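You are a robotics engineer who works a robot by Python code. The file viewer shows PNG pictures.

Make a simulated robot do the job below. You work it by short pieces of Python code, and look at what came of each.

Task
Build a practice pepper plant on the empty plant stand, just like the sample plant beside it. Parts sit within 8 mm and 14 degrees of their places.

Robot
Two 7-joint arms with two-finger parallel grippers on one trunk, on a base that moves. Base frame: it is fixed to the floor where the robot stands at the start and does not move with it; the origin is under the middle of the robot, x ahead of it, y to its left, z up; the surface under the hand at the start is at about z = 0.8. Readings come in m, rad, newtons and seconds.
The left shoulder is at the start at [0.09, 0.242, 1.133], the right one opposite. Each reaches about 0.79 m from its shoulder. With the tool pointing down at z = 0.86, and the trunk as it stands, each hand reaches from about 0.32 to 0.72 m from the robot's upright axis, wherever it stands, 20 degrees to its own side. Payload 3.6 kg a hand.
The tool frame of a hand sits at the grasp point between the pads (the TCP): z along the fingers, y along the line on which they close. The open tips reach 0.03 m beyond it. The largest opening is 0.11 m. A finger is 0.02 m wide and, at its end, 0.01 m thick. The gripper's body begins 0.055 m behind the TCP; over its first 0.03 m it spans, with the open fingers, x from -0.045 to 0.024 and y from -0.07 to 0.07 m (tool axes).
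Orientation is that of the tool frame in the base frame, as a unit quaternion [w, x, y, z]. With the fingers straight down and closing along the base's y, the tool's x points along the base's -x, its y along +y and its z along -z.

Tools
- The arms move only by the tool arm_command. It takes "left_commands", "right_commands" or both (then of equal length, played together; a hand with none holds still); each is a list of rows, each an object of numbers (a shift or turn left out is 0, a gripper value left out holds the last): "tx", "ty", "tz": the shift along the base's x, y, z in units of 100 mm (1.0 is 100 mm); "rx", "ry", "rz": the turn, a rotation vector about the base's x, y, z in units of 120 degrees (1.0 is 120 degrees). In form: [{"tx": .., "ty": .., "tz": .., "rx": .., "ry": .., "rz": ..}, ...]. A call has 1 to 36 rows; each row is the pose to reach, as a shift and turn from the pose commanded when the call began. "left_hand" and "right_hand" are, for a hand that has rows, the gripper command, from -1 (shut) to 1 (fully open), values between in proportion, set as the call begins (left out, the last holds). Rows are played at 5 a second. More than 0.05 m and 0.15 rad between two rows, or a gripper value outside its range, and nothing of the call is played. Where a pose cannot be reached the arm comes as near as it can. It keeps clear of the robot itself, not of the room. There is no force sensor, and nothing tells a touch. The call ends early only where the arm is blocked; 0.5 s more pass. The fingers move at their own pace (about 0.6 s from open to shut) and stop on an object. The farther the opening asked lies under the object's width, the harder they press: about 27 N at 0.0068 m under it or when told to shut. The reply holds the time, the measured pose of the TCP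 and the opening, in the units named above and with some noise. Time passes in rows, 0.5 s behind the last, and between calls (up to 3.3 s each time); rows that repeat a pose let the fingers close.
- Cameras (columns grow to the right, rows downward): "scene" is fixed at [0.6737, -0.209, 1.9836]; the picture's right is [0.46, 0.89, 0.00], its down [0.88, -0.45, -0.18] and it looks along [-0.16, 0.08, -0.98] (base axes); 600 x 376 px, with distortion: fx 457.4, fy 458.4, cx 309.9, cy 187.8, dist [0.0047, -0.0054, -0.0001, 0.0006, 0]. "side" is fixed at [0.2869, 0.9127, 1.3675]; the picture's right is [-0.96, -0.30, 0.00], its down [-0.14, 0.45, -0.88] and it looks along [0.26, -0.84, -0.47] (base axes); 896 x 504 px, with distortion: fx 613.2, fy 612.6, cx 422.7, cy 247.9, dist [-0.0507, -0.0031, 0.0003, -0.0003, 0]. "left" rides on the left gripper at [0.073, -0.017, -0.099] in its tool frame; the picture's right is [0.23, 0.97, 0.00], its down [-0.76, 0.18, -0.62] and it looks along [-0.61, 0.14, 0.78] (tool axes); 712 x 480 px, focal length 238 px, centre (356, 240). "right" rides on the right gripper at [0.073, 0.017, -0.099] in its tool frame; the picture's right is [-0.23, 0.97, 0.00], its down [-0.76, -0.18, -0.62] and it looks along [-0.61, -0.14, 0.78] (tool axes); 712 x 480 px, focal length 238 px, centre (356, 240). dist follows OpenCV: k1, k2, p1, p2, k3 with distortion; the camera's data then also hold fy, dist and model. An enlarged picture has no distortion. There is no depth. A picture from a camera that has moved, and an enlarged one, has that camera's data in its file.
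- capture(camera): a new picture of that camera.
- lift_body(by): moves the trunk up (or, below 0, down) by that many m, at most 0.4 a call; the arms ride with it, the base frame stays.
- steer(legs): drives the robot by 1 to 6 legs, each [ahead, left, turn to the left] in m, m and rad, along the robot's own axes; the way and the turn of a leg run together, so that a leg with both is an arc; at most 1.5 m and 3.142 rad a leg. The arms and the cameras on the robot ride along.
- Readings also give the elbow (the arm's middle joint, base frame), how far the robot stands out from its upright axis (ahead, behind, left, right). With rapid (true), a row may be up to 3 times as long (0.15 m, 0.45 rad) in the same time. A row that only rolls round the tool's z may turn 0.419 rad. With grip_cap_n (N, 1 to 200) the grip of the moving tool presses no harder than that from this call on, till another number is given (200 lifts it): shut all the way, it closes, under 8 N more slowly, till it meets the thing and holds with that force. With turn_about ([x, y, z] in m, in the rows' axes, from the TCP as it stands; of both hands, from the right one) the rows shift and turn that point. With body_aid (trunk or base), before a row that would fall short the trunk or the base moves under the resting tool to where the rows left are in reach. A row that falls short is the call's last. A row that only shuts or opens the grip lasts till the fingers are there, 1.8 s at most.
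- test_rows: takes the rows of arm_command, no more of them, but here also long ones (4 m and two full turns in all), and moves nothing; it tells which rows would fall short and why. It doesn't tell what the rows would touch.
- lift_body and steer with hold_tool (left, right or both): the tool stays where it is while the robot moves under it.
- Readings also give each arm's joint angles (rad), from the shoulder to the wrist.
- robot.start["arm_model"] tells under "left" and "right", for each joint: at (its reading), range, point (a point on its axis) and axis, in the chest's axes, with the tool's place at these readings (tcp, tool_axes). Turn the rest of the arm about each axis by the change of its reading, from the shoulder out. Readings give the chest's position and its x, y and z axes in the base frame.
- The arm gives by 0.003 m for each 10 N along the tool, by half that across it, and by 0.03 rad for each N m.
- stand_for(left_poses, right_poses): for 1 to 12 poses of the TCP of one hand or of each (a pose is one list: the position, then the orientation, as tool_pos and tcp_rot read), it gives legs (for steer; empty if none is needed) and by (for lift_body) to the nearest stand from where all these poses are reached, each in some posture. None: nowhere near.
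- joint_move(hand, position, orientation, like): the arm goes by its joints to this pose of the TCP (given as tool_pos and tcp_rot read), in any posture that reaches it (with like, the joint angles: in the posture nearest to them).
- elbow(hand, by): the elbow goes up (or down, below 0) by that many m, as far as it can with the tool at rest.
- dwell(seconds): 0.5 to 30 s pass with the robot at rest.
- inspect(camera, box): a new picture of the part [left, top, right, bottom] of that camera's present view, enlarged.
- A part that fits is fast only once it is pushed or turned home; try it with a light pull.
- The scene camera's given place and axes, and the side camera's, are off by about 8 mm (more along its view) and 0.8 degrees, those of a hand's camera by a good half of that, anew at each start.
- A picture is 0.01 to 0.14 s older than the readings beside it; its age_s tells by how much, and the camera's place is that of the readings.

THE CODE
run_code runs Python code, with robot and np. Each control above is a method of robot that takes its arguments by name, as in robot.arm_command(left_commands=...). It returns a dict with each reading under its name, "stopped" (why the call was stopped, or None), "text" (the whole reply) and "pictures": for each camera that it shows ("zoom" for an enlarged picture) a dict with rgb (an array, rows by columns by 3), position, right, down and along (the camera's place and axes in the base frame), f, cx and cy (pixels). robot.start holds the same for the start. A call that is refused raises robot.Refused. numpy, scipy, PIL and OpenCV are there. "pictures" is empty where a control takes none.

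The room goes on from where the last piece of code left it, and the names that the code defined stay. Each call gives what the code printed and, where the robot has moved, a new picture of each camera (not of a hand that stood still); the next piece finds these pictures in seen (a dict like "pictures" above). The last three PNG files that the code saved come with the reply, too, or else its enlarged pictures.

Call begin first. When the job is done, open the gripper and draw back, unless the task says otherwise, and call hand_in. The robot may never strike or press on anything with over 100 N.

Request:
begin()

```text
The code runs in /workdir/runs/start0.
t: 0.0
left_tool_pos: [0.3864, 0.1417, 1.1146]
left_tcp_rot: [0.0, -0.001, 1.0, -0.001]
left_gripper_width: 0.1098
left_joint angles: [2.361, 0.693, -1.651, 2.072, 2.765, -1.977, 2.025]
left_elbow: [0.3033, 0.416, 1.275]
right_tool_pos: [0.3443, -0.2259, 1.081]
right_tcp_rot: [0.001, 0.001, 1.0, 0.0]
right_gripper_width: 0.1099
right_joint angles: [2.03, 1.023, -1.304, 2.339, -1.955, 2.288, -2.583]
right_elbow: [0.2662, -0.4926, 1.1894]
trunk travel left (down, up): [-0.25, 0.513]
robot x, y, heading: [0.0005, 0.0002, -0.003]
stands out: [0.444, 0.27, 0.481, 0.56]
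chest position: [0.0723, -0.0005, 1.1371]
chest axes: [[0.9805, 0.0, -0.1964], [0.0, 1.0, 0.0], [0.1964, 0.0, 0.9805]]
at 0 s; pictures: scene, right, left, side
```

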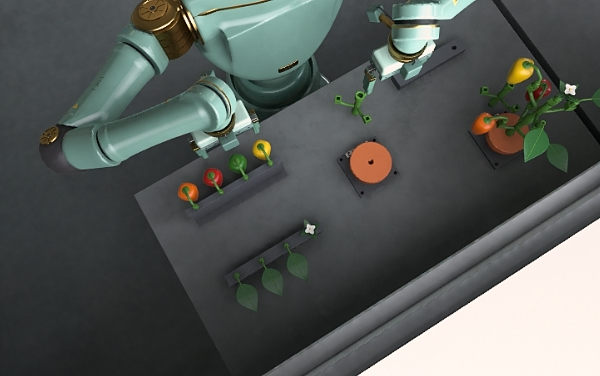

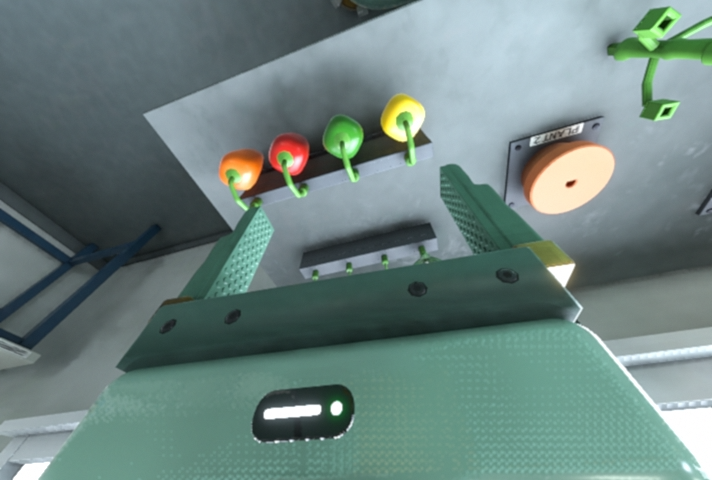

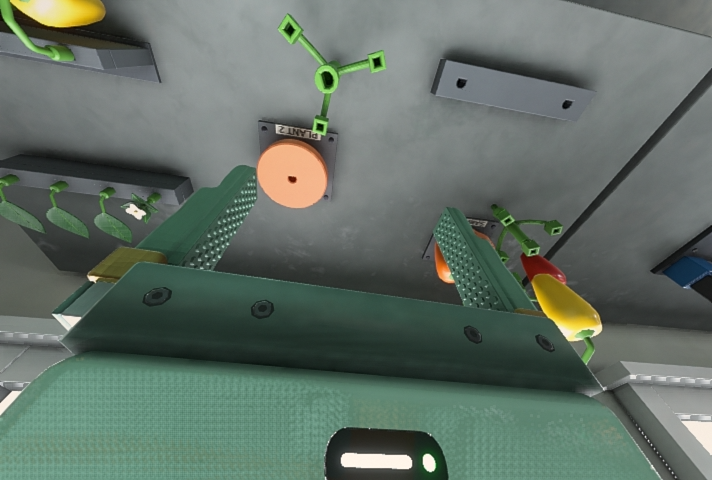

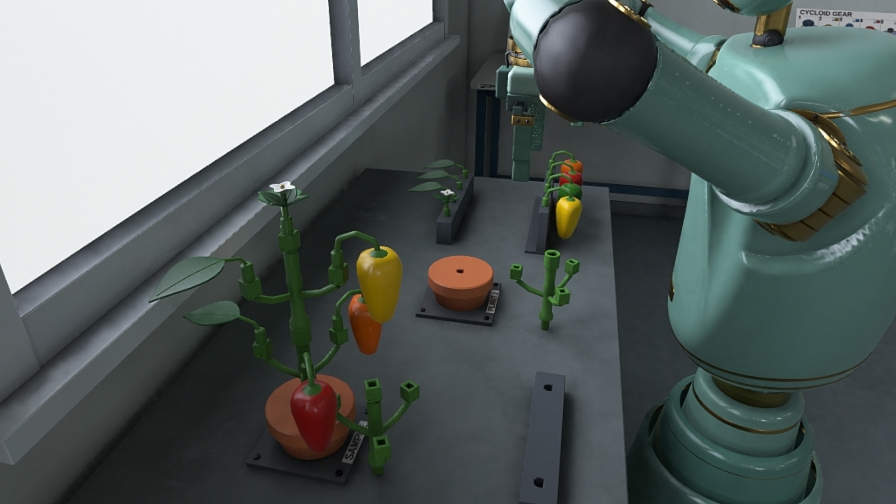

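```python
from PIL import Image
import cv2
def save(p,name):
    Image.fromarray(p['rgb']).save(name)
print(robot.start.keys())
print(robot.start['arm_model'])
for k,p in robot.start['pictures'].items():
    print(k,{a:b for a,b in p.items() if a!='rgb'})
r=robot.inspect(camera='side',box=[130,160,450,500]); save(r['pictures']['zoom'],'z1.png'); print(r['pictures']['zoom']['rgb'].shape, r['text'])
r=robot.inspect(camera='side',box=[390,130,630,350]); save(r['pictures']['zoom'],'z2.png')
r=robot.inspect(camera='scene',box=[450,40,600,190]); save(r['pictures']['zoom'],'z3.png')
```

```text
dict_keys(['stopped', 'text', 't', 'left_tool_pos', 'left_tcp_rot', 'left_gripper_width', 'left_joint angles', 'left_elbow', 'right_tool_pos', 'right_tcp_rot', 'right_gripper_width', 'right_joint angles', 'right_elbow', 'trunk travel left (down, up)', 'robot x, y, heading', 'stands out', 'chest position', 'chest axes', 'pictures', 'arm_model'])
{'left': {'at': [2.36195, 0.6922, -1.65108, 2.07223, 2.7639, -1.97711, 2.02493], 'range': [[-1.15192, 2.96706], [-0.40143, 2.56563], [-2.56563, 2.56563], [0.03491, 2.51327], [-2.86234, 2.86234], [-2.86234, 2.86234], [-3.00197, 3.00197]], 'point': [[0.0194, 0.1737, 0.0002], [0.0194, 0.2418, 0.0002], [0.07, 0.3015, 0.0514], [0.2028, 0.4185, 0.1826], [0.2405, 0.3338, 0.21], [0.2761, 0.1419, 0.2265], [0.2869, 0.1419, 0.1725]], 'axis': [[0.0, -1.0, 0.0], [-0.7116, 0.0, 0.7026], [-0.5409, -0.6382, -0.5478], [0.6734, 0.0617, -0.7367], [-0.1819, 0.9797, -0.0842], [-0.8618, 0.3795, 0.3367], [-0.1971, 0.0006, 0.9804]], 'slides': [False, False, False, False, False, False, False], 'tcp': [0.3136, 0.1418, 0.0402], 'tool_axes': [[-0.9804, -0.0009, -0.1971], [-0.0008, 1.0, -0.0007], [0.1971, -0.0006, -0.9804]]}, 'right': {'at': [2.02929, 1.02294, -1.30428, 2.33944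, -1.9539, 2.28743, -2.58291], 'range': [[-1.15192, 2.96706], [-0.40143, 2.56563], [-2.56563, 2.56563], [0.03491, 2.51327], [-2.86234, 2.86234], [-2.86234, 2.86234], [-3.00197, 3.00197]], 'point': [[0.0194, -0.1736, 0.0002], [0.0194, -0.2417, 0.0002], [0.0631, -0.3216, 0.0218], [0.1832, -0.4933, 0.0897], [0.2168, -0.4131, 0.1318], [0.2408, -0.2261, 0.185], [0.2516, -0.2261, 0.131]], 'axis': [[0.0, -1.0, 0.0], [0.4431, 0.0, -0.8965], [0.467, -0.8536, 0.2308], [-0.629, -0.1371, 0.7652], [0.1222, 0.9546, 0.2716], [-0.3519, 0.7342, -0.5806], [0.1964, -0.0001, -0.9805]], 'slides': [False, False, False, False, False, False, False], 'tcp': [0.2781, -0.2261, -0.0013], 'tool_axes': [[-0.9805, -0.0002, -0.1964], [-0.0002, 1.0, -0.0001], [0.1964, -0.0001, -0.9805]]}}
scene {'position': array([ 0.6737, -0.209 ,  1.9836]), 'right': array([0.4559, 0.89  , 0.    ]), 'down': array([ 0.8759, -0.4487, -0.1774]), 'along': array([-0.1579,  0.0809, -0.9841]), 'f': 457.4, 'cx': 309.9, 'cy': 187.8, 'fy': 458.4, 'dist': array([ 0.0047, -0.0054, -0.0001,  0.0006,  0.    ]), 'model': 'radial', 'age_s': 0.064}
right {'position': array([ 0.2725, -0.2091,  1.1802]), 'right': array([ 2.263e-01,  9.741e-01, -6.000e-04]), 'down': array([ 0.762 , -0.1766,  0.6231]), 'along': array([ 0.6068, -0.1415, -0.7822]), 'f': 237.6, 'cx': 356.0, 'cy': 240.0, 'age_s': 0.047}
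left {'position': array([0.3115, 0.1258, 1.2129]), 'right': array([-2.288e-01,  9.734e-01,  1.000e-04]), 'down': array([0.7611, 0.1789, 0.6234]), 'along': array([ 0.6069,  0.1427, -0.7818]), 'f': 237.6, 'cx': 356.0, 'cy': 240.0, 'age_s': 0.05}
side {'position': array([0.2869, 0.9127, 1.3675]), 'right': array([-0.9552, -0.2958,  0.    ]), 'down': array([-0.1395,  0.4504, -0.8819]), 'along': array([ 0.2609, -0.8424, -0.4715]), 'f': 613.2, 'cx': 422.7, 'cy': 247.9, 'fy': 612.6, 'dist': array([-0.0507, -0.0031,  0.0003, -0.0003,  0.    ]), 'model': 'radial', 'age_s': 0.107}
(506, 896, 3) 1.46 times; it has an f, cx and cy of its own
at 0 s; pictures: z1.png, z2.png, z3.png
```

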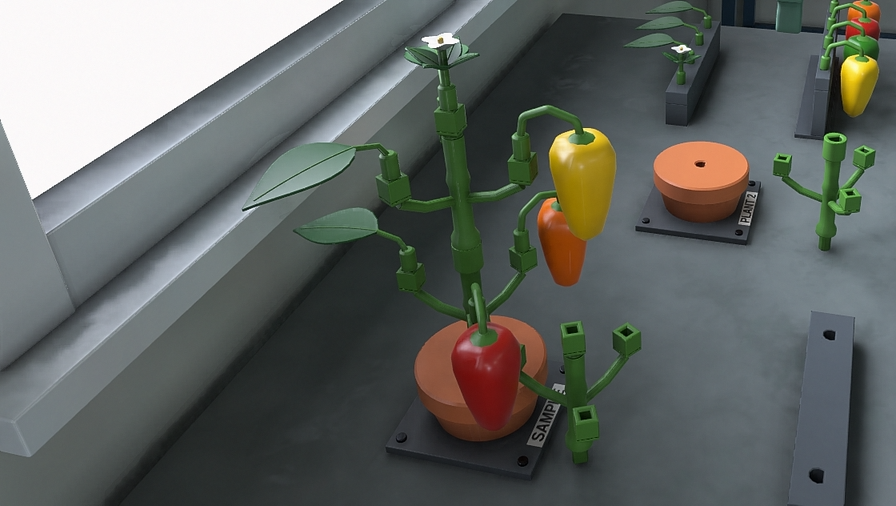

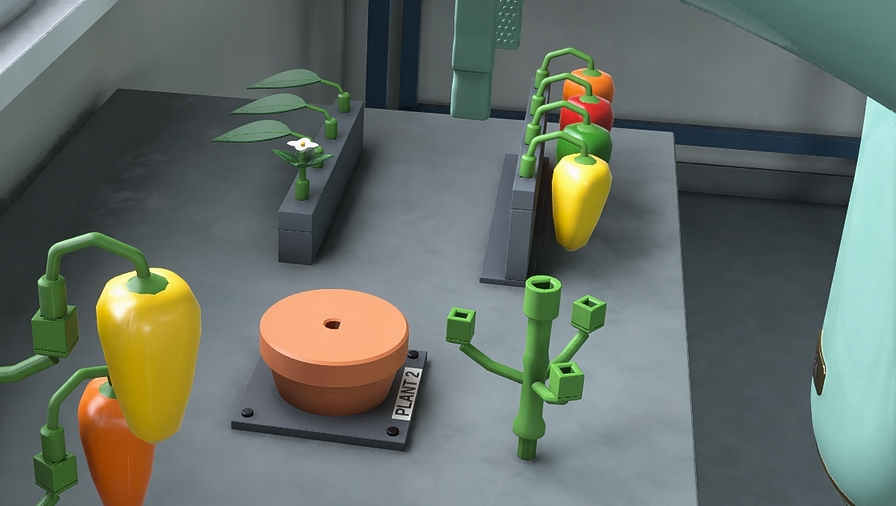

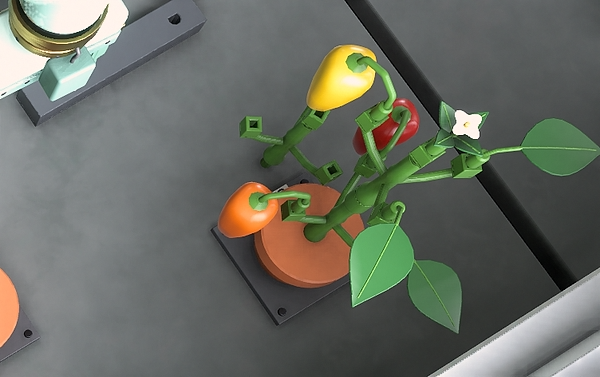

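```python
from scipy.spatial.transform import Rotation as R
np.set_printoptions(precision=4,suppress=True,linewidth=160)
def ray(p,u,v):
    fx=p['f'];fy=p.get('fy',fx)
    if 'dist' in p and p['dist'] is not None:
        K=np.array([[fx,0,p['cx']],[0,fy,p['cy']],[0,0,1.]])
        x,y=cv2.undistortPoints(np.array([[[u,v]]],float),K,np.array(p['dist'],float))[0,0]
    else:
        x=(u-p['cx'])/fx;y=(v-p['cy'])/fy
    d=np.array(p['along'])+x*np.array(p['right'])+y*np.array(p['down'])
    return np.array(p['position'],float),d/np.linalg.norm(d)
def proj(p,X):
    X=np.atleast_2d(X)-p['position']
    c=np.stack([X@p['right'],X@p['down'],X@p['along']],1)
    fx=p['f'];fy=p.get('fy',fx)
    x=c[:,0]/c[:,2];y=c[:,1]/c[:,2]
    if 'dist' in p and p['dist'] is not None:
        k1,k2,p1,p2,k3=p['dist'];r2=x*x+y*y;s=1+k1*r2+k2*r2**2+k3*r2**3
        x,y=x*s+2*p1*x*y+p2*(r2+2*x*x),y*s+p1*(r2+2*y*y)+2*p2*x*y
    return np.stack([x*fx+p['cx'],y*fy+p['cy']],1)
def tri(*obs):
    A=np.zeros((3,3));b=np.zeros(3);rs=[ray(*o) for o in obs]
    for o,d in rs:
        M=np.eye(3)-np.outer(d,d);A+=M;b+=M@o
    X=np.linalg.solve(A,b)
    return X,np.array([np.linalg.norm(np.cross(X-o,d)) for o,d in rs])
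def onz(p,u,v,z):
    o,d=ray(p,u,v);return o+d*(z-o[2])/d[2]
S=robot.start['pictures']
print('A top',tri((S['side'],551,254),(S['left'],326,78),(S['scene'],361,95)))
print('A bot',tri((S['side'],545,328),(S['right'],610,50)))
print('pot hole',tri((S['side'],460,271),(S['left'],292,180),(S['scene'],370.5,161.5),(S['right'],571,184)))
print('B top',tri((S['side'],373,384),(S['left'],534,248)))
print('B bot',tri((S['side'],378,472),(S['left'],494,208)))
print('rack h1',tri((S['side'],548,387),(S['left'],461,83)))
print('rack h2',tri((S['side'],539,482),(S['left'],567,104),(S['scene'],454,47)))
r=robot.inspect(camera='left',box=[240,0,420,220]); save(r['pictures']['zoom'],'z1.png'); print(r['text'])
r=robot.inspect(camera='left',box=[410,40,620,300]); save(r['pictures']['zoom'],'z2.png')
r=robot.inspect(camera='scene',box=[320,70,420,200]); save(r['pictures']['zoom'],'z3.png')
```

```text
A top (array([0.3452, 0.0965, 0.9258]), array([0.007 , 0.0076, 0.0111]))
A bot (array([0.34  , 0.0988, 0.8009]), array([0.0033, 0.0033]))
pot hole (array([0.4939, 0.0585, 0.8542]), array([0.0068, 0.0043, 0.0107, 0.0053]))
B top (array([0.4834, 0.4485, 0.9344]), array([0.0026, 0.0026]))
B bot (array([0.4859, 0.4488, 0.8038]), array([0.001, 0.001]))
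rack h1 (array([0.3128, 0.272 , 0.829 ]), array([0.0004, 0.0004]))
rack h2 (array([0.307 , 0.4251, 0.8205]), array([0.004 , 0.0117, 0.0141]))
2.18 times; it has an f, cx and cy of its own
at 0 s; pictures: z1.png, z2.png, z3.png
```

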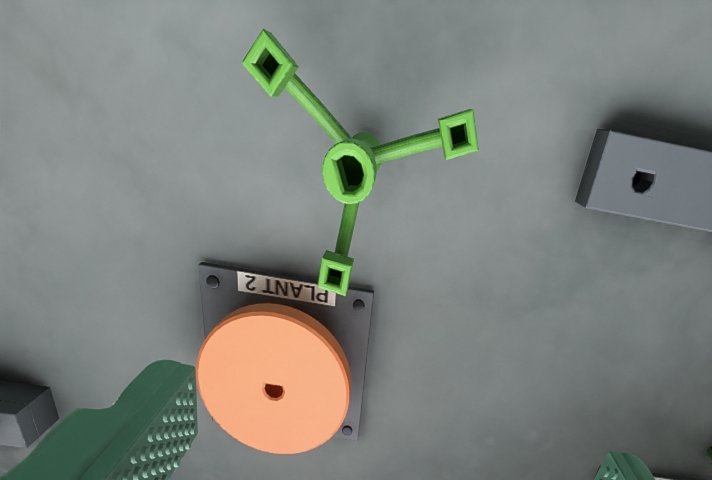

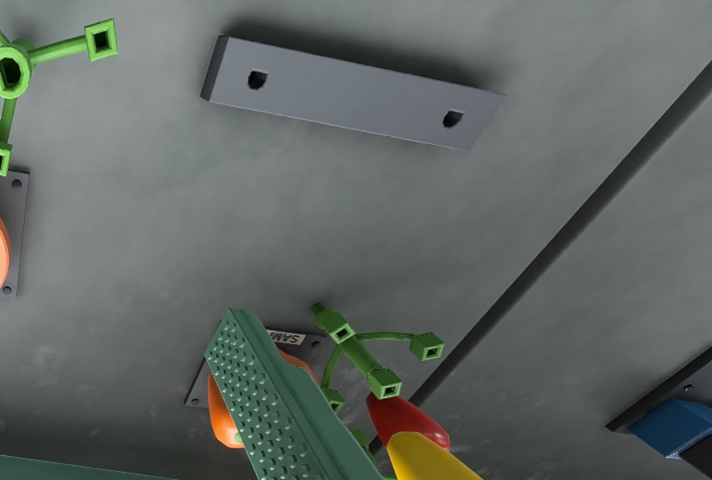

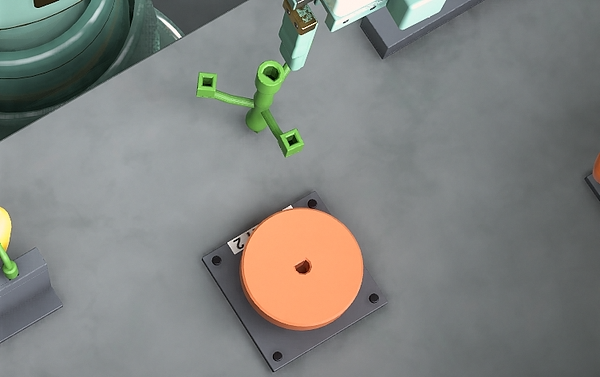

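```python
sd,sc=S['side'],S['scene']
print('flower',tri((sd,283,187),(sc,571,89.5)))
print('yellow top',tri((sd,380,250),(sc,527,64)))
print('orange top',tri((sd,364,296),(sc,487,120)))
print('red top',tri((sd,311,388),(sc,544,86)))
print('yellow rack',tri((sd,569,198),(sc,261,148),(S['right'],405,118)))
print('orange rack',tri((sd,572,161),(sc,187,189),(S['right'],233,174)))
print('flower rack',tri((sd,447,192),(sc,310,229),(S['left'],135,211)))
print('sample pot', onz(sc,507,135,0.854), onz(sd,310,407,0.854))
for uv in [(136,195),(235,376),(490,0),(598,160)]: print('table',onz(sc,*uv,0.8))
P=[];Q=[];C=[]
for i in range(8):
    r=robot.capture(camera='left')
    print({k:v for k,v in r.items() if k not in('pictures',)} if i==0 else '', r['pictures']['left']['position'], r['pictures']['left']['along'])
r=robot.dwell(seconds=0.5);print(r['text'])
r=robot.dwell(seconds=0.5);print(r['left_tool_pos'],r['left_tcp_rot'],r['right_tool_pos'],r['right_tcp_rot'])
```

```text
flower (array([0.5944, 0.4062, 1.1306]), array([0.0024, 0.0024]))
yellow top (array([0.4961, 0.3983, 1.0694]), array([0.0039, 0.0039]))
orange top (array([0.5513, 0.3179, 0.9538]), array([0.0033, 0.0033]))
red top (array([0.5408, 0.4863, 0.9473]), array([0.0024, 0.0024]))
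yellow rack (array([ 0.3443, -0.1775,  0.9037]), array([0.0088, 0.0142, 0.0085]))
orange rack (array([ 0.357 , -0.385 ,  0.9032]), array([0.0092, 0.0111, 0.0041]))
flower rack (array([ 0.5801, -0.1661,  0.8947]), array([0.0088, 0.0076, 0.0014]))
sample pot [0.6004 0.3952 0.854 ] [0.5803 0.4222 0.854 ]
table [ 0.2929 -0.5263  0.8   ]
table [ 0.8158 -0.4879  0.8   ]
table [0.2361 0.5885 0.8   ]
table [0.7657 0.6026 0.8   ]
{'stopped': None, 'text': 'taken', 'taken': ''} [0.3115 0.1258 1.2129] [ 0.6069  0.1427 -0.7818]
 [0.3115 0.1258 1.2129] [ 0.6069  0.1427 -0.7818]
 [0.3115 0.1258 1.2129] [ 0.6069  0.1427 -0.7818]
 [0.3115 0.1258 1.2129] [ 0.6069  0.1427 -0.7818]
 [0.3115 0.1258 1.2129] [ 0.6069  0.1427 -0.7818]
 [0.3115 0.1258 1.2129] [ 0.6069  0.1427 -0.7818]
 [0.3115 0.1258 1.2129] [ 0.6069  0.1427 -0.7818]
 [0.3115 0.1258 1.2129] [ 0.6069  0.1427 -0.7818]
t: 0.5
left_tool_pos: [0.3864, 0.1418, 1.1147]
left_tcp_rot: [0.0, -0.001, 1.0, -0.001]
left_gripper_width: 0.1098
left_joint angles: [2.361, 0.693, -1.651, 2.072, 2.765, -1.977, 2.025]
left_elbow: [0.3033, 0.416, 1.275]
right_tool_pos: [0.3443, -0.2259, 1.0809]
right_tcp_rot: [0.001, 0.001, 1.0, 0.0]
right_gripper_width: 0.1099
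right_joint angles: [2.03, 1.023, -1.304, 2.339, -1.955, 2.286, -2.583]
right_elbow: [0.2662, -0.4926, 1.1894]
trunk travel left (down, up): [-0.25, 0.513]
robot x, y, heading: [0.0005, 0.0002, -0.003]
stands out: [0.444, 0.27, 0.481, 0.56]
chest position: [0.0723, -0.0005, 1.1371]
chest axes: [[0.9805, 0.0, -0.1964], [0.0, 1.0, 0.0], [0.1964, 0.0, 0.9805]]
[0.3864, 0.1417, 1.1146] [0.0, -0.001, 1.0, -0.001] [0.3443, -0.2259, 1.081] [0.001, 0.001, 1.0, 0.0]
at 1 s; pictures: scene, side
```

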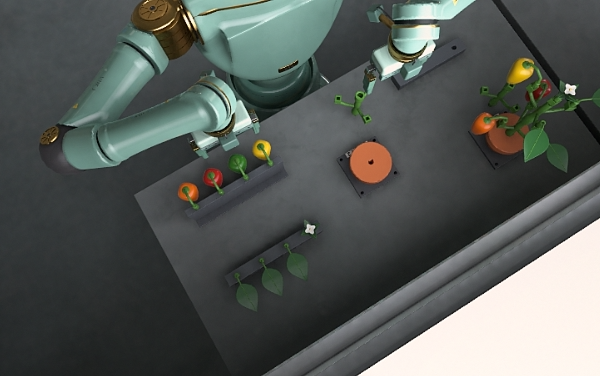

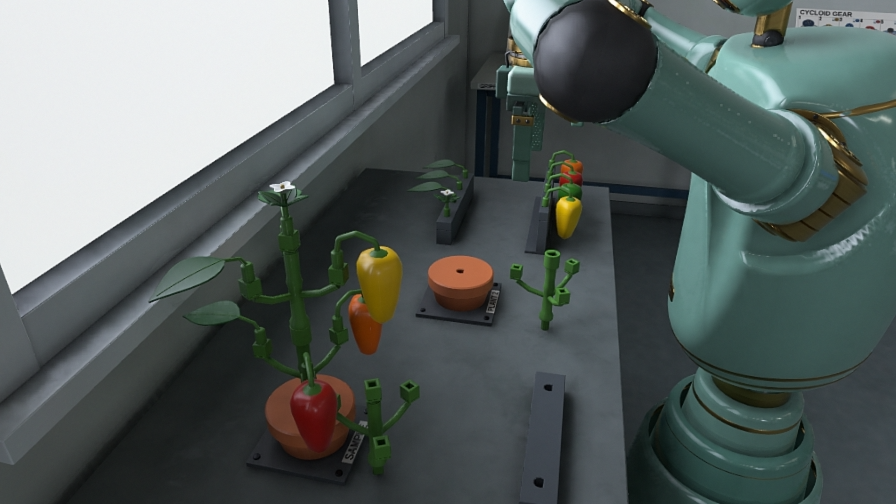

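```python
import pickle,os
ST={}
def q2R(q): return R.from_quat([q[1],q[2],q[3],q[0]])
def R2q(r):
    q=r.as_quat();return [float(q[3]),float(q[0]),float(q[1]),float(q[2])]
def upd(r):
    for k,v in r.items():
        if k not in('pictures','text'): ST[k]=v
    return r
upd(robot.dwell(seconds=0.5))
def pos(h): return np.array(ST[h+'_tool_pos'],float)
def rot(h): return q2R(ST[h+'_tcp_rot'])
CMD={h:[pos(h),rot(h)] for h in('left','right')}
def sync(h): CMD[h]=[pos(h),rot(h)]
DOWN=q2R([0,0,1,0])
def Rz(d): return R.from_euler('z',d,degrees=True)
def Ry(d): return R.from_euler('y',d,degrees=True)
def Rx(d): return R.from_euler('x',d,degrees=True)
def ori(yaw=0,tilt=0,roll=0):
    # tilt>0: fingers point forward (to the yaw heading); roll about tool z
    return Rz(yaw)*Ry(-tilt)*DOWN*Rz(roll)
def mkrows(h,wps,step=0.03,rstep=0.12):
    p0,r0=CMD[h];rows=[];pa,ra=p0,r0
    for p,r in wps:
        p=np.array(p,float); r=ra if r is None else r
        dv=(r*ra.inv()).as_rotvec()
        n=max(1,int(np.ceil(max(np.linalg.norm(p-pa)/step,np.linalg.norm(dv)/rstep)-1e-9)))
        for i in range(1,n+1):
            rows.append((pa+(p-pa)*i/n,R.from_rotvec(dv*i/n)*ra))
        pa,ra=p,r
    return rows
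def fmt(rows,p0,r0):
    out=[]
    for p,r in rows:
        t=(p-p0)*10;v=(r*r0.inv()).as_rotvec()/np.radians(120)
        out.append(dict(tx=float(t[0]),ty=float(t[1]),tz=float(t[2]),rx=float(v[0]),ry=float(v[1]),rz=float(v[2])))
    return out
def test(h,wps):
    rows=mkrows(h,wps,0.05,0.2)
    if len(rows)>36: rows=mkrows(h,wps,0.1,0.4)
    r=robot.test_rows(**{h+'_commands':fmt(rows,*CMD[h])});print(r['text']);return r
def path(h,wps,grip=None,step=0.03,rstep=0.12,hold=1,quiet=False,**kw):
    rows=mkrows(h,wps,step,rstep);rows+=[rows[-1]]*hold
    while rows:
        ch,rows=rows[:30],rows[30:]
        a={h+'_commands':fmt(ch,*CMD[h])}
        if grip is not None: a[h+'_hand']=float(grip)
        r=upd(robot.arm_command(**a,**kw))
        CMD[h]=[ch[-1][0].copy(),ch[-1][1]]
        e=pos(h)-CMD[h][0];er=(rot(h)*CMD[h][1].inv()).as_rotvec()
        if r['stopped'] or np.linalg.norm(e)>0.012:
            print('STOPPED',r['stopped'],r['text']);sync(h);raise RuntimeError('stopped')
    if not quiet: print(h,'at',pos(h),'err mm',(e*1000).round(1),'deg',np.degrees(er).round(2),'w',ST[h+'_gripper_width'])
    return r
def move(h,p,r=None,**kw): return path(h,[(p,r)],**kw)
def rel(h,d,**kw): return path(h,[(CMD[h][0]+np.array(d,float),None)],**kw)
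def gw(w): return w/0.11*2-1
def grip(h,g,n=4,**kw): return path(h,[(CMD[h][0],None)],grip=g,hold=n,**kw)
PICS=[]
def snap(cam,box=None,name=None):
    r=robot.capture(camera=cam) if box is None else robot.inspect(camera=cam,box=[int(round(b)) for b in box])
    p=dict(r['pictures'][cam if box is None else 'zoom']);p['cam']=cam
    if cam in('left','right'): p['tp']=pos(cam);p['tr']=rot(cam);p['q']=np.array(ST[cam+'_joint angles'])
    p['id']=len(PICS);PICS.append(p)
    if name: save(p,name)
    return p
p=snap('left')
r=move('left',[0.36,0.16,1.12],ori(0))
print(r['text']);print(r['pictures'].keys())
test('left',[([0.36,0.25,1.2],ori(0)),([0.40,0.35,1.25],ori(10,10))])
```

```text
left at [0.3608 0.1588 1.1193] err mm [ 0.8 -1.2 -0.7] deg [-0.11  0.    0.11] w 0.1098
t: 2.5
left_tool_pos: [0.3608, 0.1588, 1.1193]
left_tcp_rot: [0.0, -0.001, 1.0, -0.001]
left_gripper_width: 0.1098
left_joint angles: [2.417, 0.771, -1.649, 2.171, 2.817, -1.981, 2.049]
left_elbow: [0.2882, 0.4419, 1.2799]
right_tool_pos: [0.3448, -0.226, 1.081]
right_tcp_rot: [0.0, 0.001, 1.0, 0.0]
right_gripper_width: 0.1099
right_joint angles: [2.03, 1.023, -1.306, 2.337, -1.955, 2.288, -2.585]
right_elbow: [0.2662, -0.4926, 1.1894]
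left joints allow a turn about the tool's z of: [5.236, -1.396]
trunk travel left (down, up): [-0.25, 0.513]
robot x, y, heading: [0.0005, 0.0002, -0.003]
stands out: [0.418, 0.27, 0.502, 0.56]
chest position: [0.0725, -0.0006, 1.1371]
chest axes: [[0.9805, 0.0, -0.1966], [0.0001, 1.0, 0.0002], [0.1966, -0.0002, 0.9805]]
dict_keys([])
left hand would fall short: row 1, 2, 3, 4, 5, 6 (row 1: joint 5 at its end (1 is at the shoulder); short by 0.016 m and 0.0 rad; another posture of the arm reaches the last pose; with body_aid the robot looks for a place from which the rows are in reach)
at 2 s; pictures: scene, left, side
```

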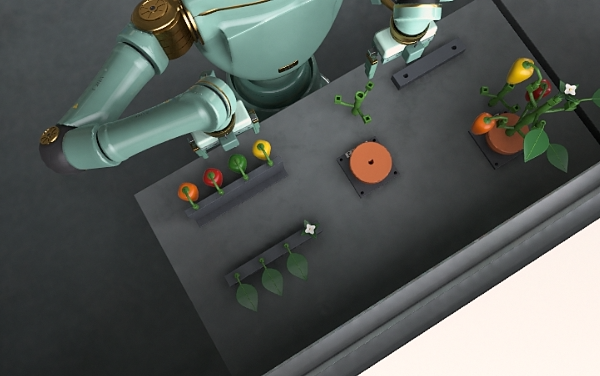

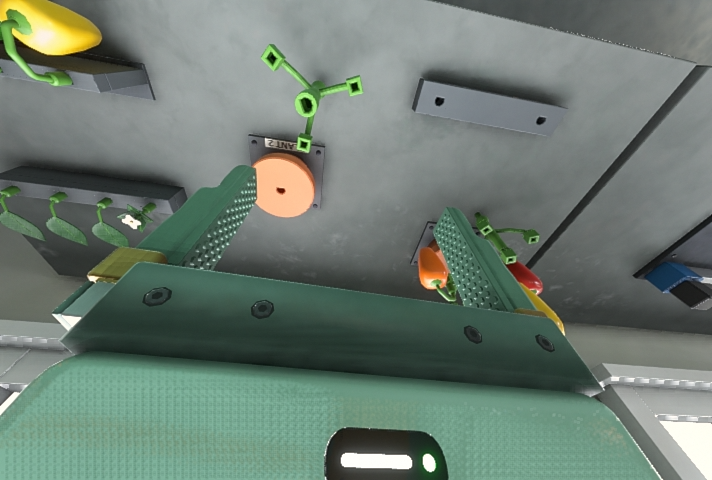

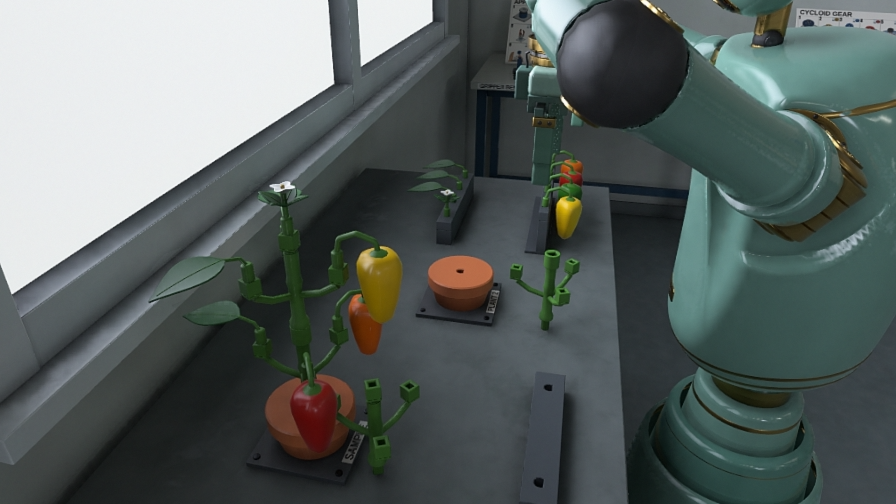

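```python
AM=robot.start['arm_model']
def fk(h,q,chest=None):
    m=AM[h];Rm=np.eye(3);t=np.zeros(3);pts=[];axs=[]
    for i in range(7):
        a=np.array(m['axis'][i]);a=a/np.linalg.norm(a);p=np.array(m['point'][i])
        pts.append(Rm@p+t);axs.append(Rm@a)
        Ri=R.from_rotvec(a*(q[i]-m['at'][i])).as_matrix()
        t=Rm@(p-Ri@p)+t;Rm=Rm@Ri
    P=Rm@np.array(m['tcp'])+t;T=Rm@np.array(m['tool_axes']).T
    cp,ca=chest if chest is not None else (np.array(ST['chest position']),np.array(ST['chest axes']).T)
    return ca@P+cp,ca@T,np.array(pts)@ca.T+cp,np.array(axs)@ca.T
def ik(h,p,r,q0,chest=None,it=100):
    q=np.array(q0,float);rg=np.array(AM[h]['range']);Rt=r.as_matrix()
    for k in range(it):
        P,T,pts,axs=fk(h,q,chest)
        e=np.r_[p-P,0.3*R.from_matrix(Rt@T.T).as_rotvec()]
        if np.linalg.norm(e)<2e-4: return q,True
        J=np.r_[np.cross(axs,P-pts).T,0.3*axs.T]
        dq=J.T@np.linalg.solve(J@J.T+1e-3*np.eye(6),e)
        dq*=min(1,0.3/np.abs(dq).max())
        q=np.clip(q+dq,rg[:,0]+0.02,rg[:,1]-0.02)
    return q,False
def margin(h,q):
    rg=np.array(AM[h]['range']);return np.minimum(q-rg[:,0],rg[:,1]-q)
for h in('left','right'):
    P,T,pts,axs=fk(h,ST[h+'_joint angles']);print(P-pos(h),np.degrees(R.from_matrix(T@rot(h).as_matrix().T).as_rotvec()));print(pts)
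p=snap('left');p=snap('right')
r=upd(robot.lift_body(by=0.15));print(r['text']);sync('left');sync('right')
p=snap('left');p=snap('right')
```

```text
[0.0001 0.0003 0.0007] [ 0.0469 -0.0282 -0.088 ]
[[0.0916 0.1731 1.1335]
 [0.0916 0.2412 1.1335]
 [0.145  0.3064 1.174 ]
 [0.2873 0.4377 1.2792]
 [0.327  0.352  1.3002]
 [0.3608 0.1594 1.31  ]
 [0.3608 0.1593 1.2549]]
[ 0.0007 -0.0009  0.0002] [-0.0026  0.0377  0.0719]
[[ 0.0915 -0.1742  1.1334]
 [ 0.0915 -0.2423  1.1334]
 [ 0.1386 -0.3222  1.146 ]
 [ 0.2697 -0.4939  1.189 ]
 [ 0.3111 -0.4138  1.2237]
 [ 0.3457 -0.2269  1.2712]
 [ 0.3456 -0.2269  1.2161]]
t: 4.8
left_tool_pos: [0.3603, 0.1611, 1.2684]
left_tcp_rot: [0.0, 0.0, 1.0, -0.002]
left_gripper_width: 0.1098
left_joint angles: [2.412, 0.705, -1.887, 2.028, 2.752, -1.836, 1.792]
left_elbow: [0.2359, 0.422, 1.4566]
right_tool_pos: [0.3448, -0.2267, 1.2292]
right_tcp_rot: [-0.003, 0.0, 1.0, 0.0]
right_gripper_width: 0.1099
right_joint angles: [2.002, 0.983, -1.496, 2.19, -1.95, 2.185, -2.656]
right_elbow: [0.2289, -0.4838, 1.3576]
trunk travel left (down, up): [-0.4, 0.363]
robot x, y, heading: [0.0006, 0.0002, -0.003]
stands out: [0.415, 0.27, 0.492, 0.548]
chest position: [0.0269, 0.0001, 1.2874]
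chest axes: [[0.9973, 0.0, -0.0736], [0.0, 1.0, -0.0001], [0.0736, 0.0001, 0.9973]]
at 5 s; pictures: scene, right, left, side
```

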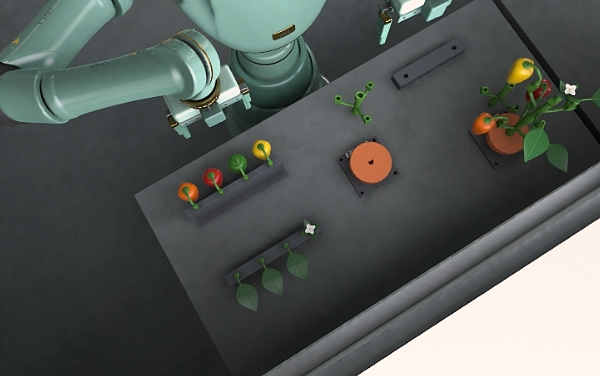

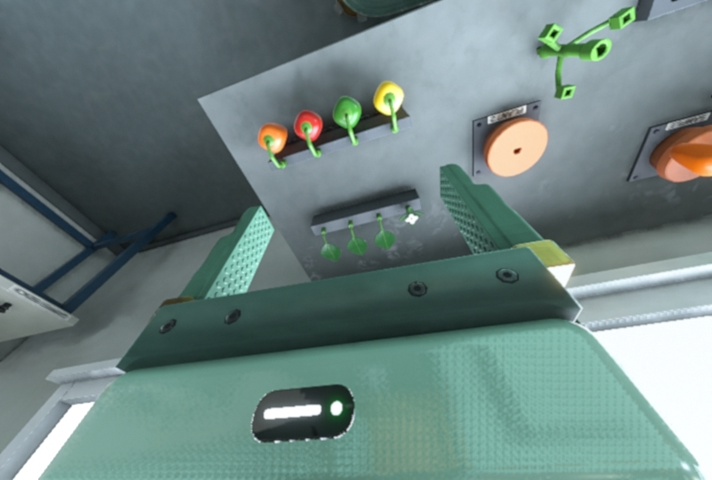

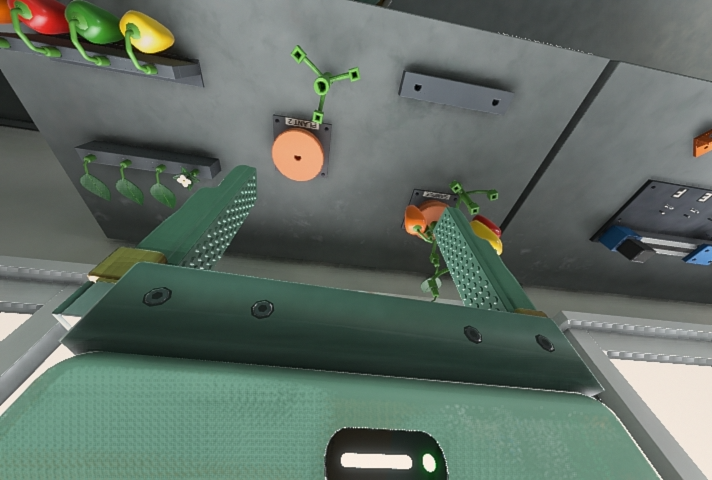

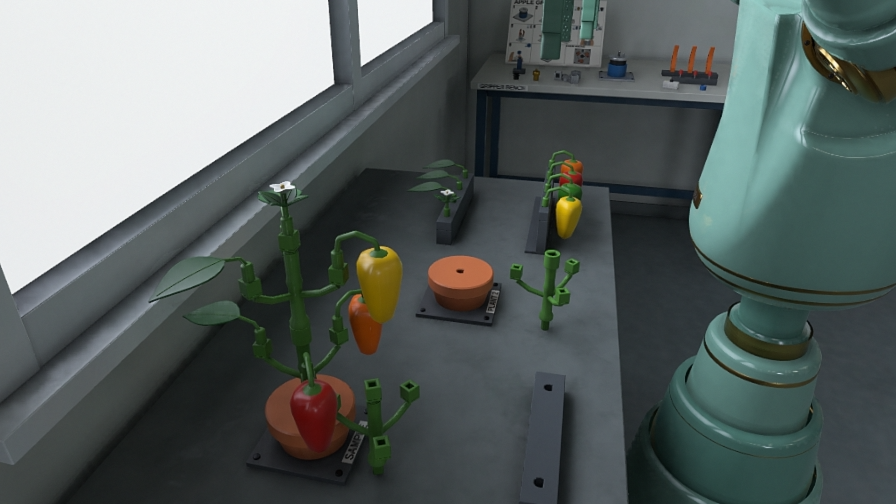

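```python
rng=np.random.default_rng(0)
def sols(h,p,r,n=40,chest=None):
    rg=np.array(AM[h]['range']);out=[]
    for i in range(n):
        q,ok=ik(h,np.array(p,float),r,rng.uniform(rg[:,0],rg[:,1]),chest)
        if ok: out.append((margin(h,q).min(),q,fk(h,q,chest)[2][3]))
    out.sort(key=lambda a:-a[0]);return out
def show(h,p,r,k=6,**kw):
    for m,q,e in sols(h,p,r,**kw)[:k]: print(round(m,2),q.round(2),'elbow',e.round(3))
show('left',[0.50,0.36,1.27],ori(10,20),k=12)
print()
show('left',[0.38,0.40,1.12],ori(10,50),k=12)
test('left',[([0.50,0.36,1.27],ori(10,20))])
```

```text
0.26 [ 1.5   0.95 -0.82  1.72  2.34 -2.6   1.83] elbow [0.246 0.483 1.277]
0.19 [-0.42  2.3   0.57  1.72 -1.58  1.39 -2.81] elbow [0.171 0.464 1.468]
0.17 [-0.34  2.39  0.42  1.72  2.42 -1.26  1.02] elbow [0.166 0.445 1.492]
0.17 [ 2.56  0.96 -2.29  1.72 -1.81  1.6  -2.83] elbow [0.181 0.485 1.43 ]
0.16 [-0.65  2.15  0.95  1.72 -1.87  1.66 -2.85] elbow [0.185 0.49  1.419]
0.13 [ 2.65  0.91 -2.44  1.72  2.31 -1.49  1.19] elbow [0.176 0.476 1.45 ]
0.08 [-0.3   2.49  0.3   1.72  2.51 -1.15  0.92] elbow [0.164 0.425 1.512]
0.05 [-1.1   2.07  1.57  1.72  2.23 -2.02  1.49] elbow [0.209 0.501 1.354]
0.04 [ 1.41  0.89 -0.68  1.72  2.46 -2.82  2.  ] elbow [0.255 0.474 1.26 ]
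0.03 [ 1.41  0.89 -0.67  1.72  2.47 -2.83  2.  ] elbow [0.256 0.473 1.259]
0.02 [ 2.57 -0.38  2.31  1.72 -1.82 -1.19 -0.48] elbow [0.24  0.146 1.513]
0.02 [ 1.54  0.97 -0.88  1.72 -2.84  2.53  2.91] elbow [0.242 0.487 1.284]

every row is in reach
at 5 s; pictures: scene, side
```

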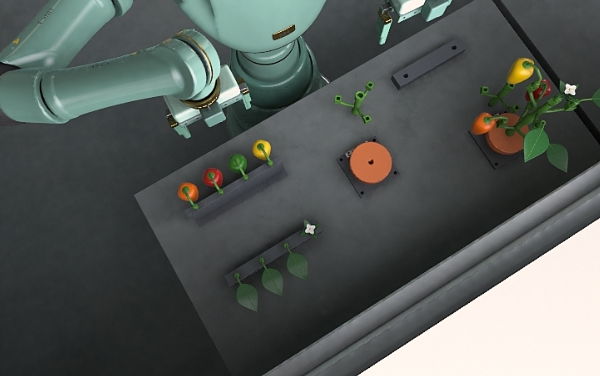

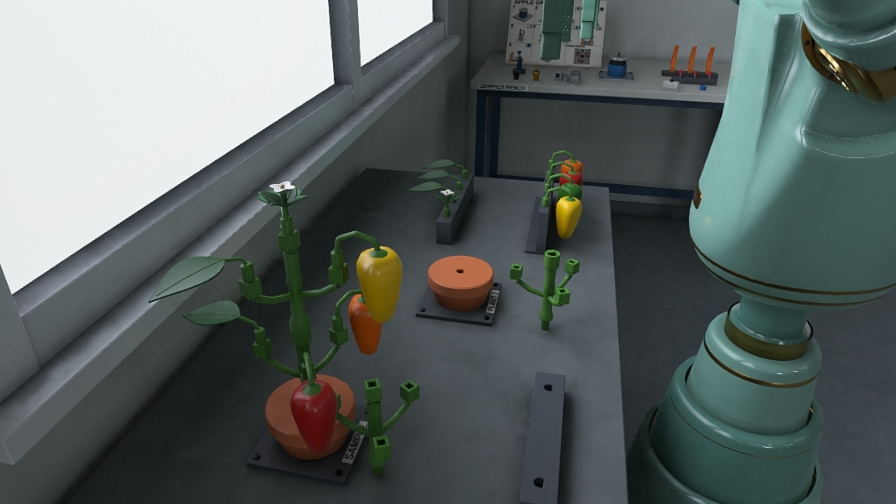

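```python
move('left',[0.52,0.38,1.27],ori(10,20))
p=snap('left')
c=proj(p,[0.58,0.41,1.0])[0];print(c)
p=snap('left',[c[0]-135,c[1]-85,c[0]+135,c[1]+95],'z1.png');print(p['id'],p['f'],p['cx'],p['cy'],p['position'])
```

```text
left at [0.5208 0.3768 1.2695] err mm [ 0.8 -3.2 -0.5] deg [0.08 0.12 0.04] w 0.1098
[376.3536  96.8196]
6 626.5 303.3 603.9 [0.4233 0.3432 1.3369]
at 8 s; pictures: scene, left, side, z1.png
```

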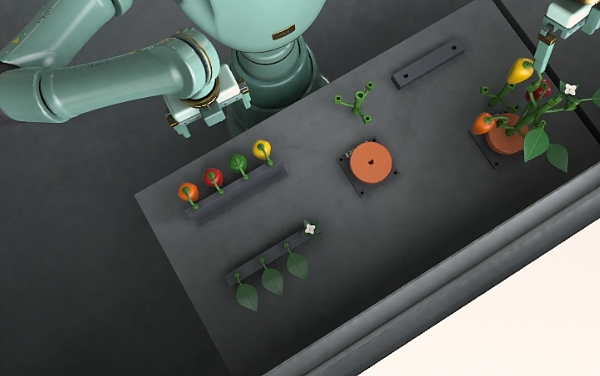

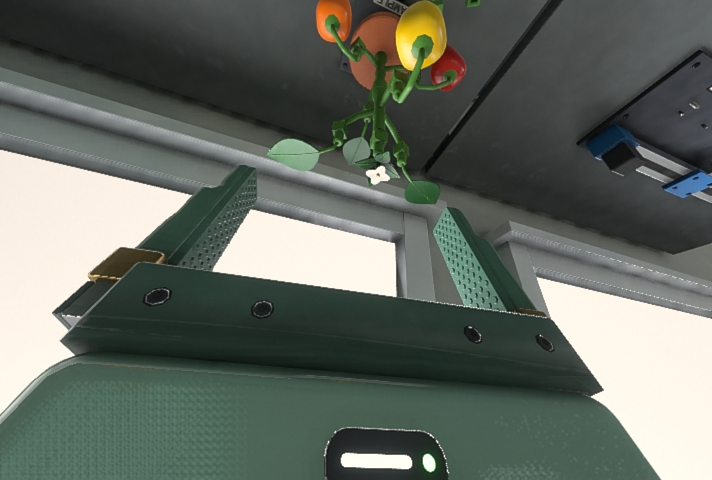

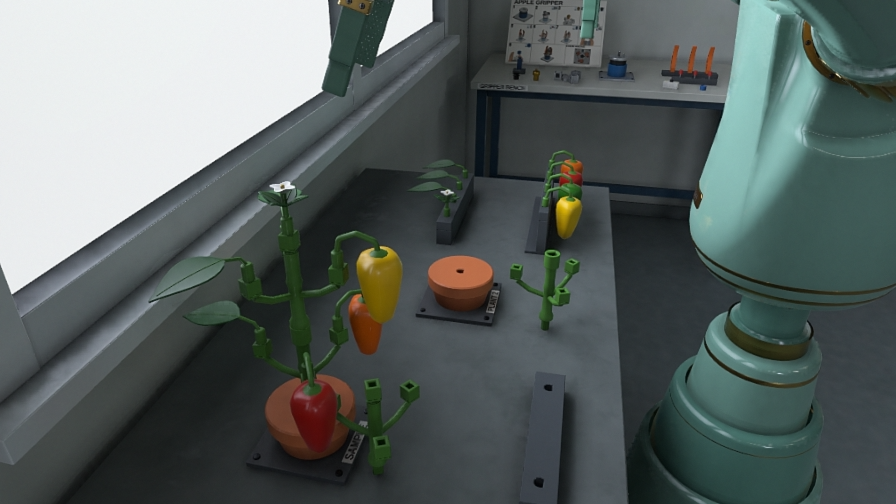

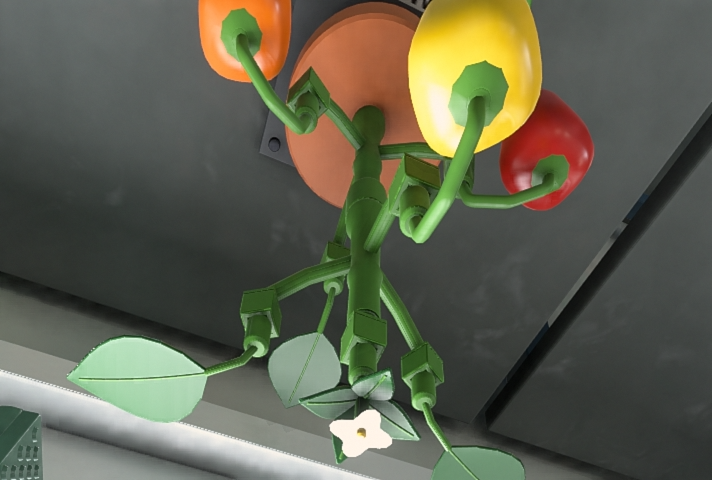

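```python
def zoom(cam,X,half=60,name=None):
    p=snap(cam);c=proj(p,X)[0];H,W=p['rgb'].shape[:2];hw=half*W/H
    c[0]=np.clip(c[0],hw,W-hw);c[1]=np.clip(c[1],half,H-half)
    z=snap(cam,[c[0]-hw,c[1]-half,c[0]+hw,c[1]+half],name)
    print('zoom',z['id'],cam,'f',z['f'],name);return z
move('left',[0.54,0.40,1.24],ori(10,-5))
zoom('left',[0.58,0.41,1.02],100,'z1.png')
zoom('left',[0.485,0.448,0.88],45,'z2.png')
```

```text
left at [0.54   0.3982 1.2418] err mm [ 0.  -1.8  1.8] deg [ 0.19  0.08 -0.13] w 0.1098
zoom 8 left f 569.6 z1.png
zoom 10 left f 1267.1 z2.png
at 9 s; pictures: scene, left, side, z1.png, z2.png
```

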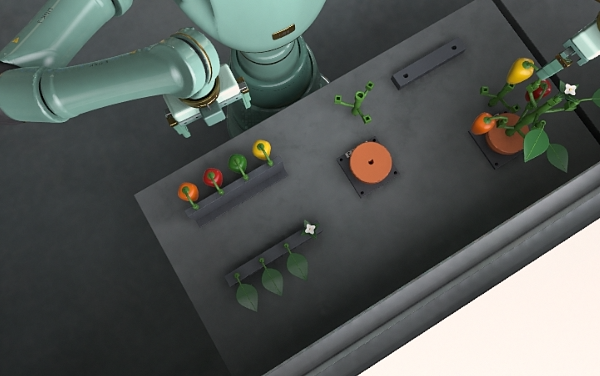

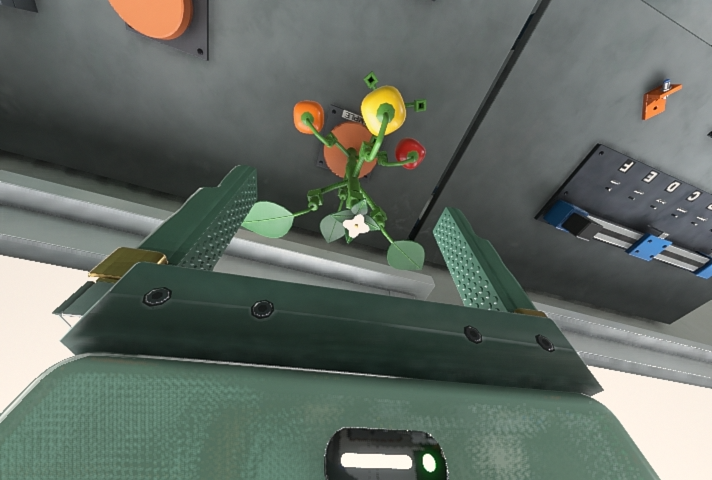

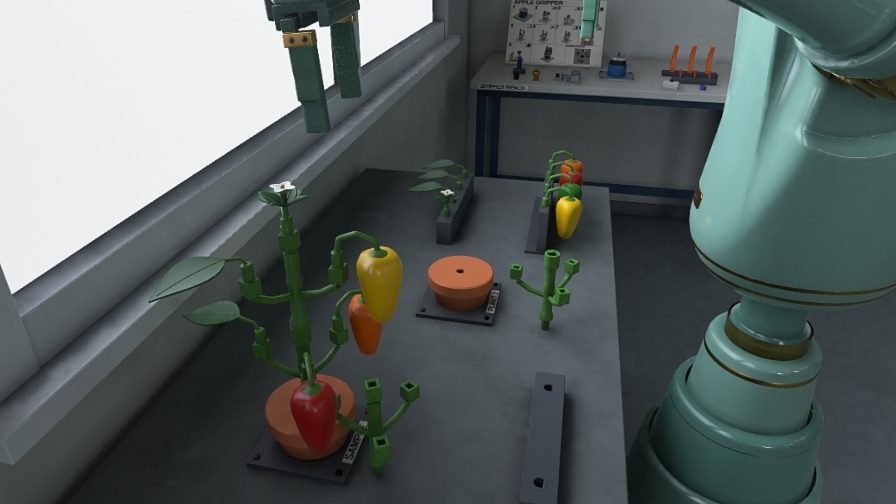

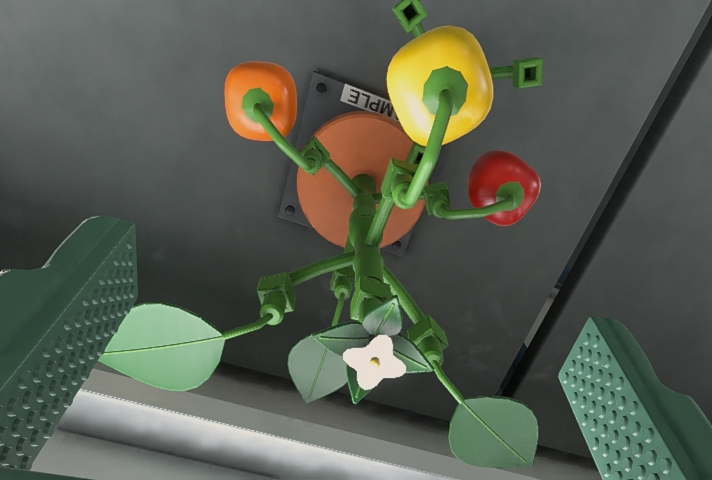

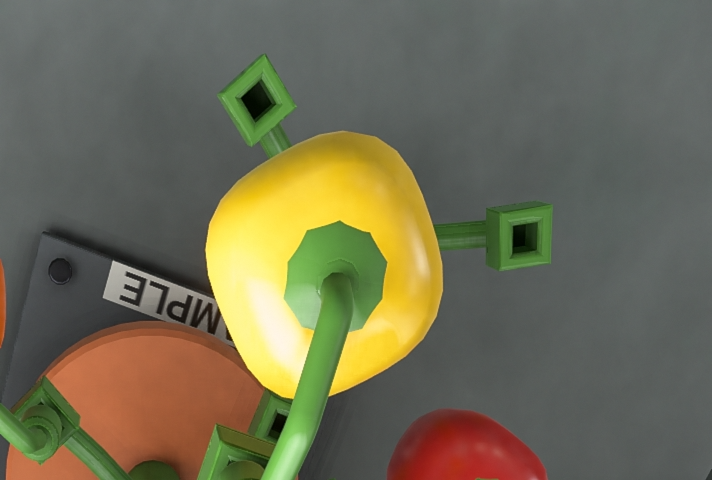

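```python
move('left',[0.50,0.52,1.20],ori(10,-5))
zoom('left',[0.485,0.448,0.88],45,'z1.png')
zoom('left',[0.58,0.41,1.02],100,'z2.png')
test('left',[([0.38,0.50,1.16],ori(10,-5)),([0.36,0.48,1.02],ori(10,0))])
```

```text
left at [0.5001 0.5186 1.1991] err mm [ 0.1 -1.4 -0.9] deg [ 0.19  0.08 -0.13] w 0.1098
zoom 12 left f 1262.4 z1.png
zoom 14 left f 569.6 z2.png
every row is in reach
at 10 s; pictures: scene, left, side, z1.png, z2.png
```

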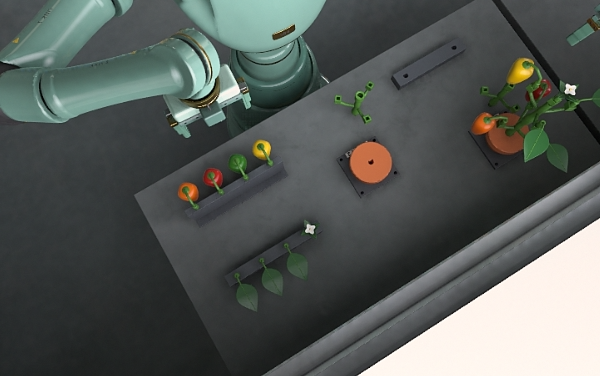

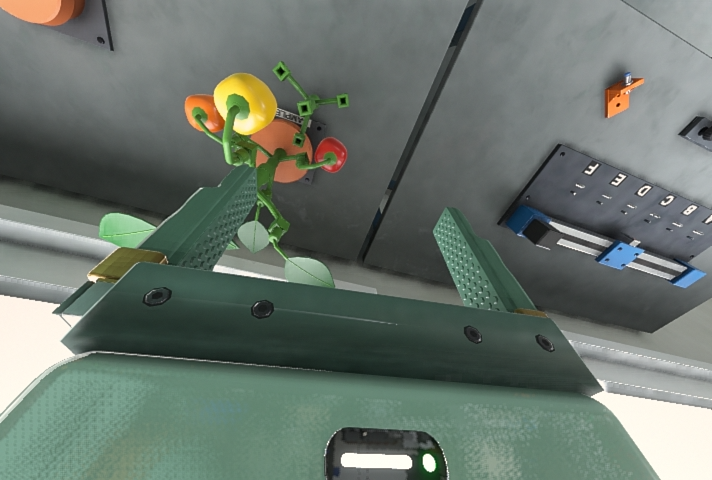

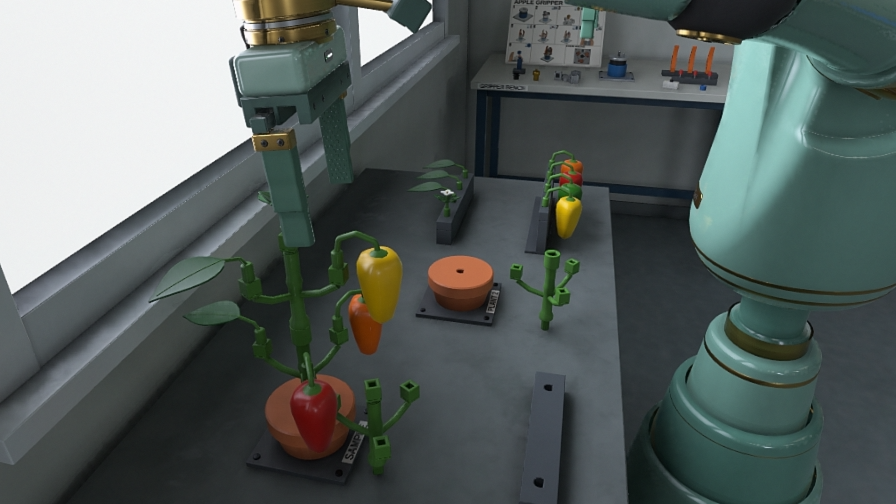

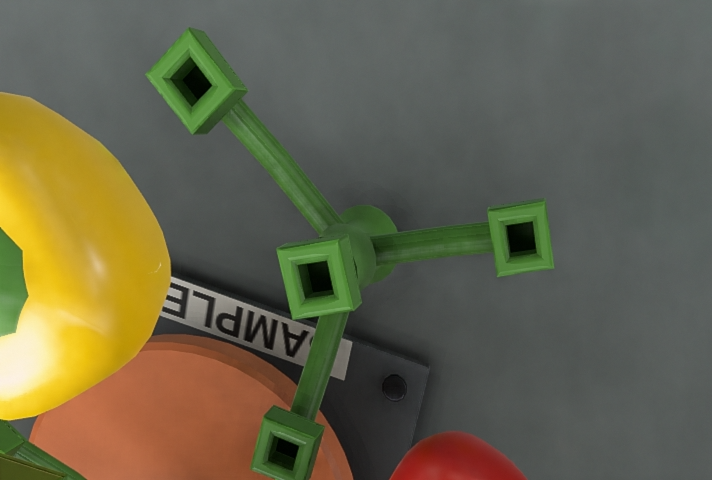

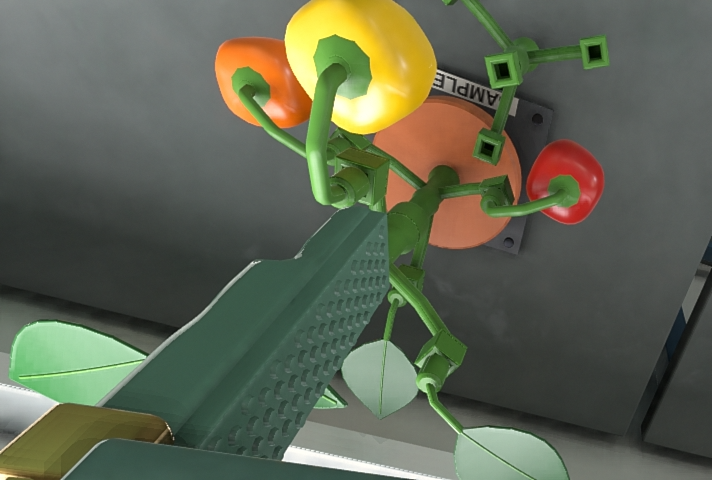

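```python
path('left',[([0.38,0.50,1.19],ori(10,-5)),([0.36,0.48,1.02],ori(0,0))])
zoom('left',[0.485,0.448,0.87],60,'z1.png')
test('left',[([0.36,0.46,0.93],ori(0,20))])
test('left',[([0.35,0.30,1.0],ori(30,0))])
```

```text
left at [0.3584 0.4787 1.0201] err mm [-1.6 -1.3  0.1] deg [ 0.11  0.11 -0.23] w 0.1098
zoom 16 left f 950.3 z1.png
every row is in reach
every row is in reach
at 13 s; pictures: scene, left, side, z1.png
```

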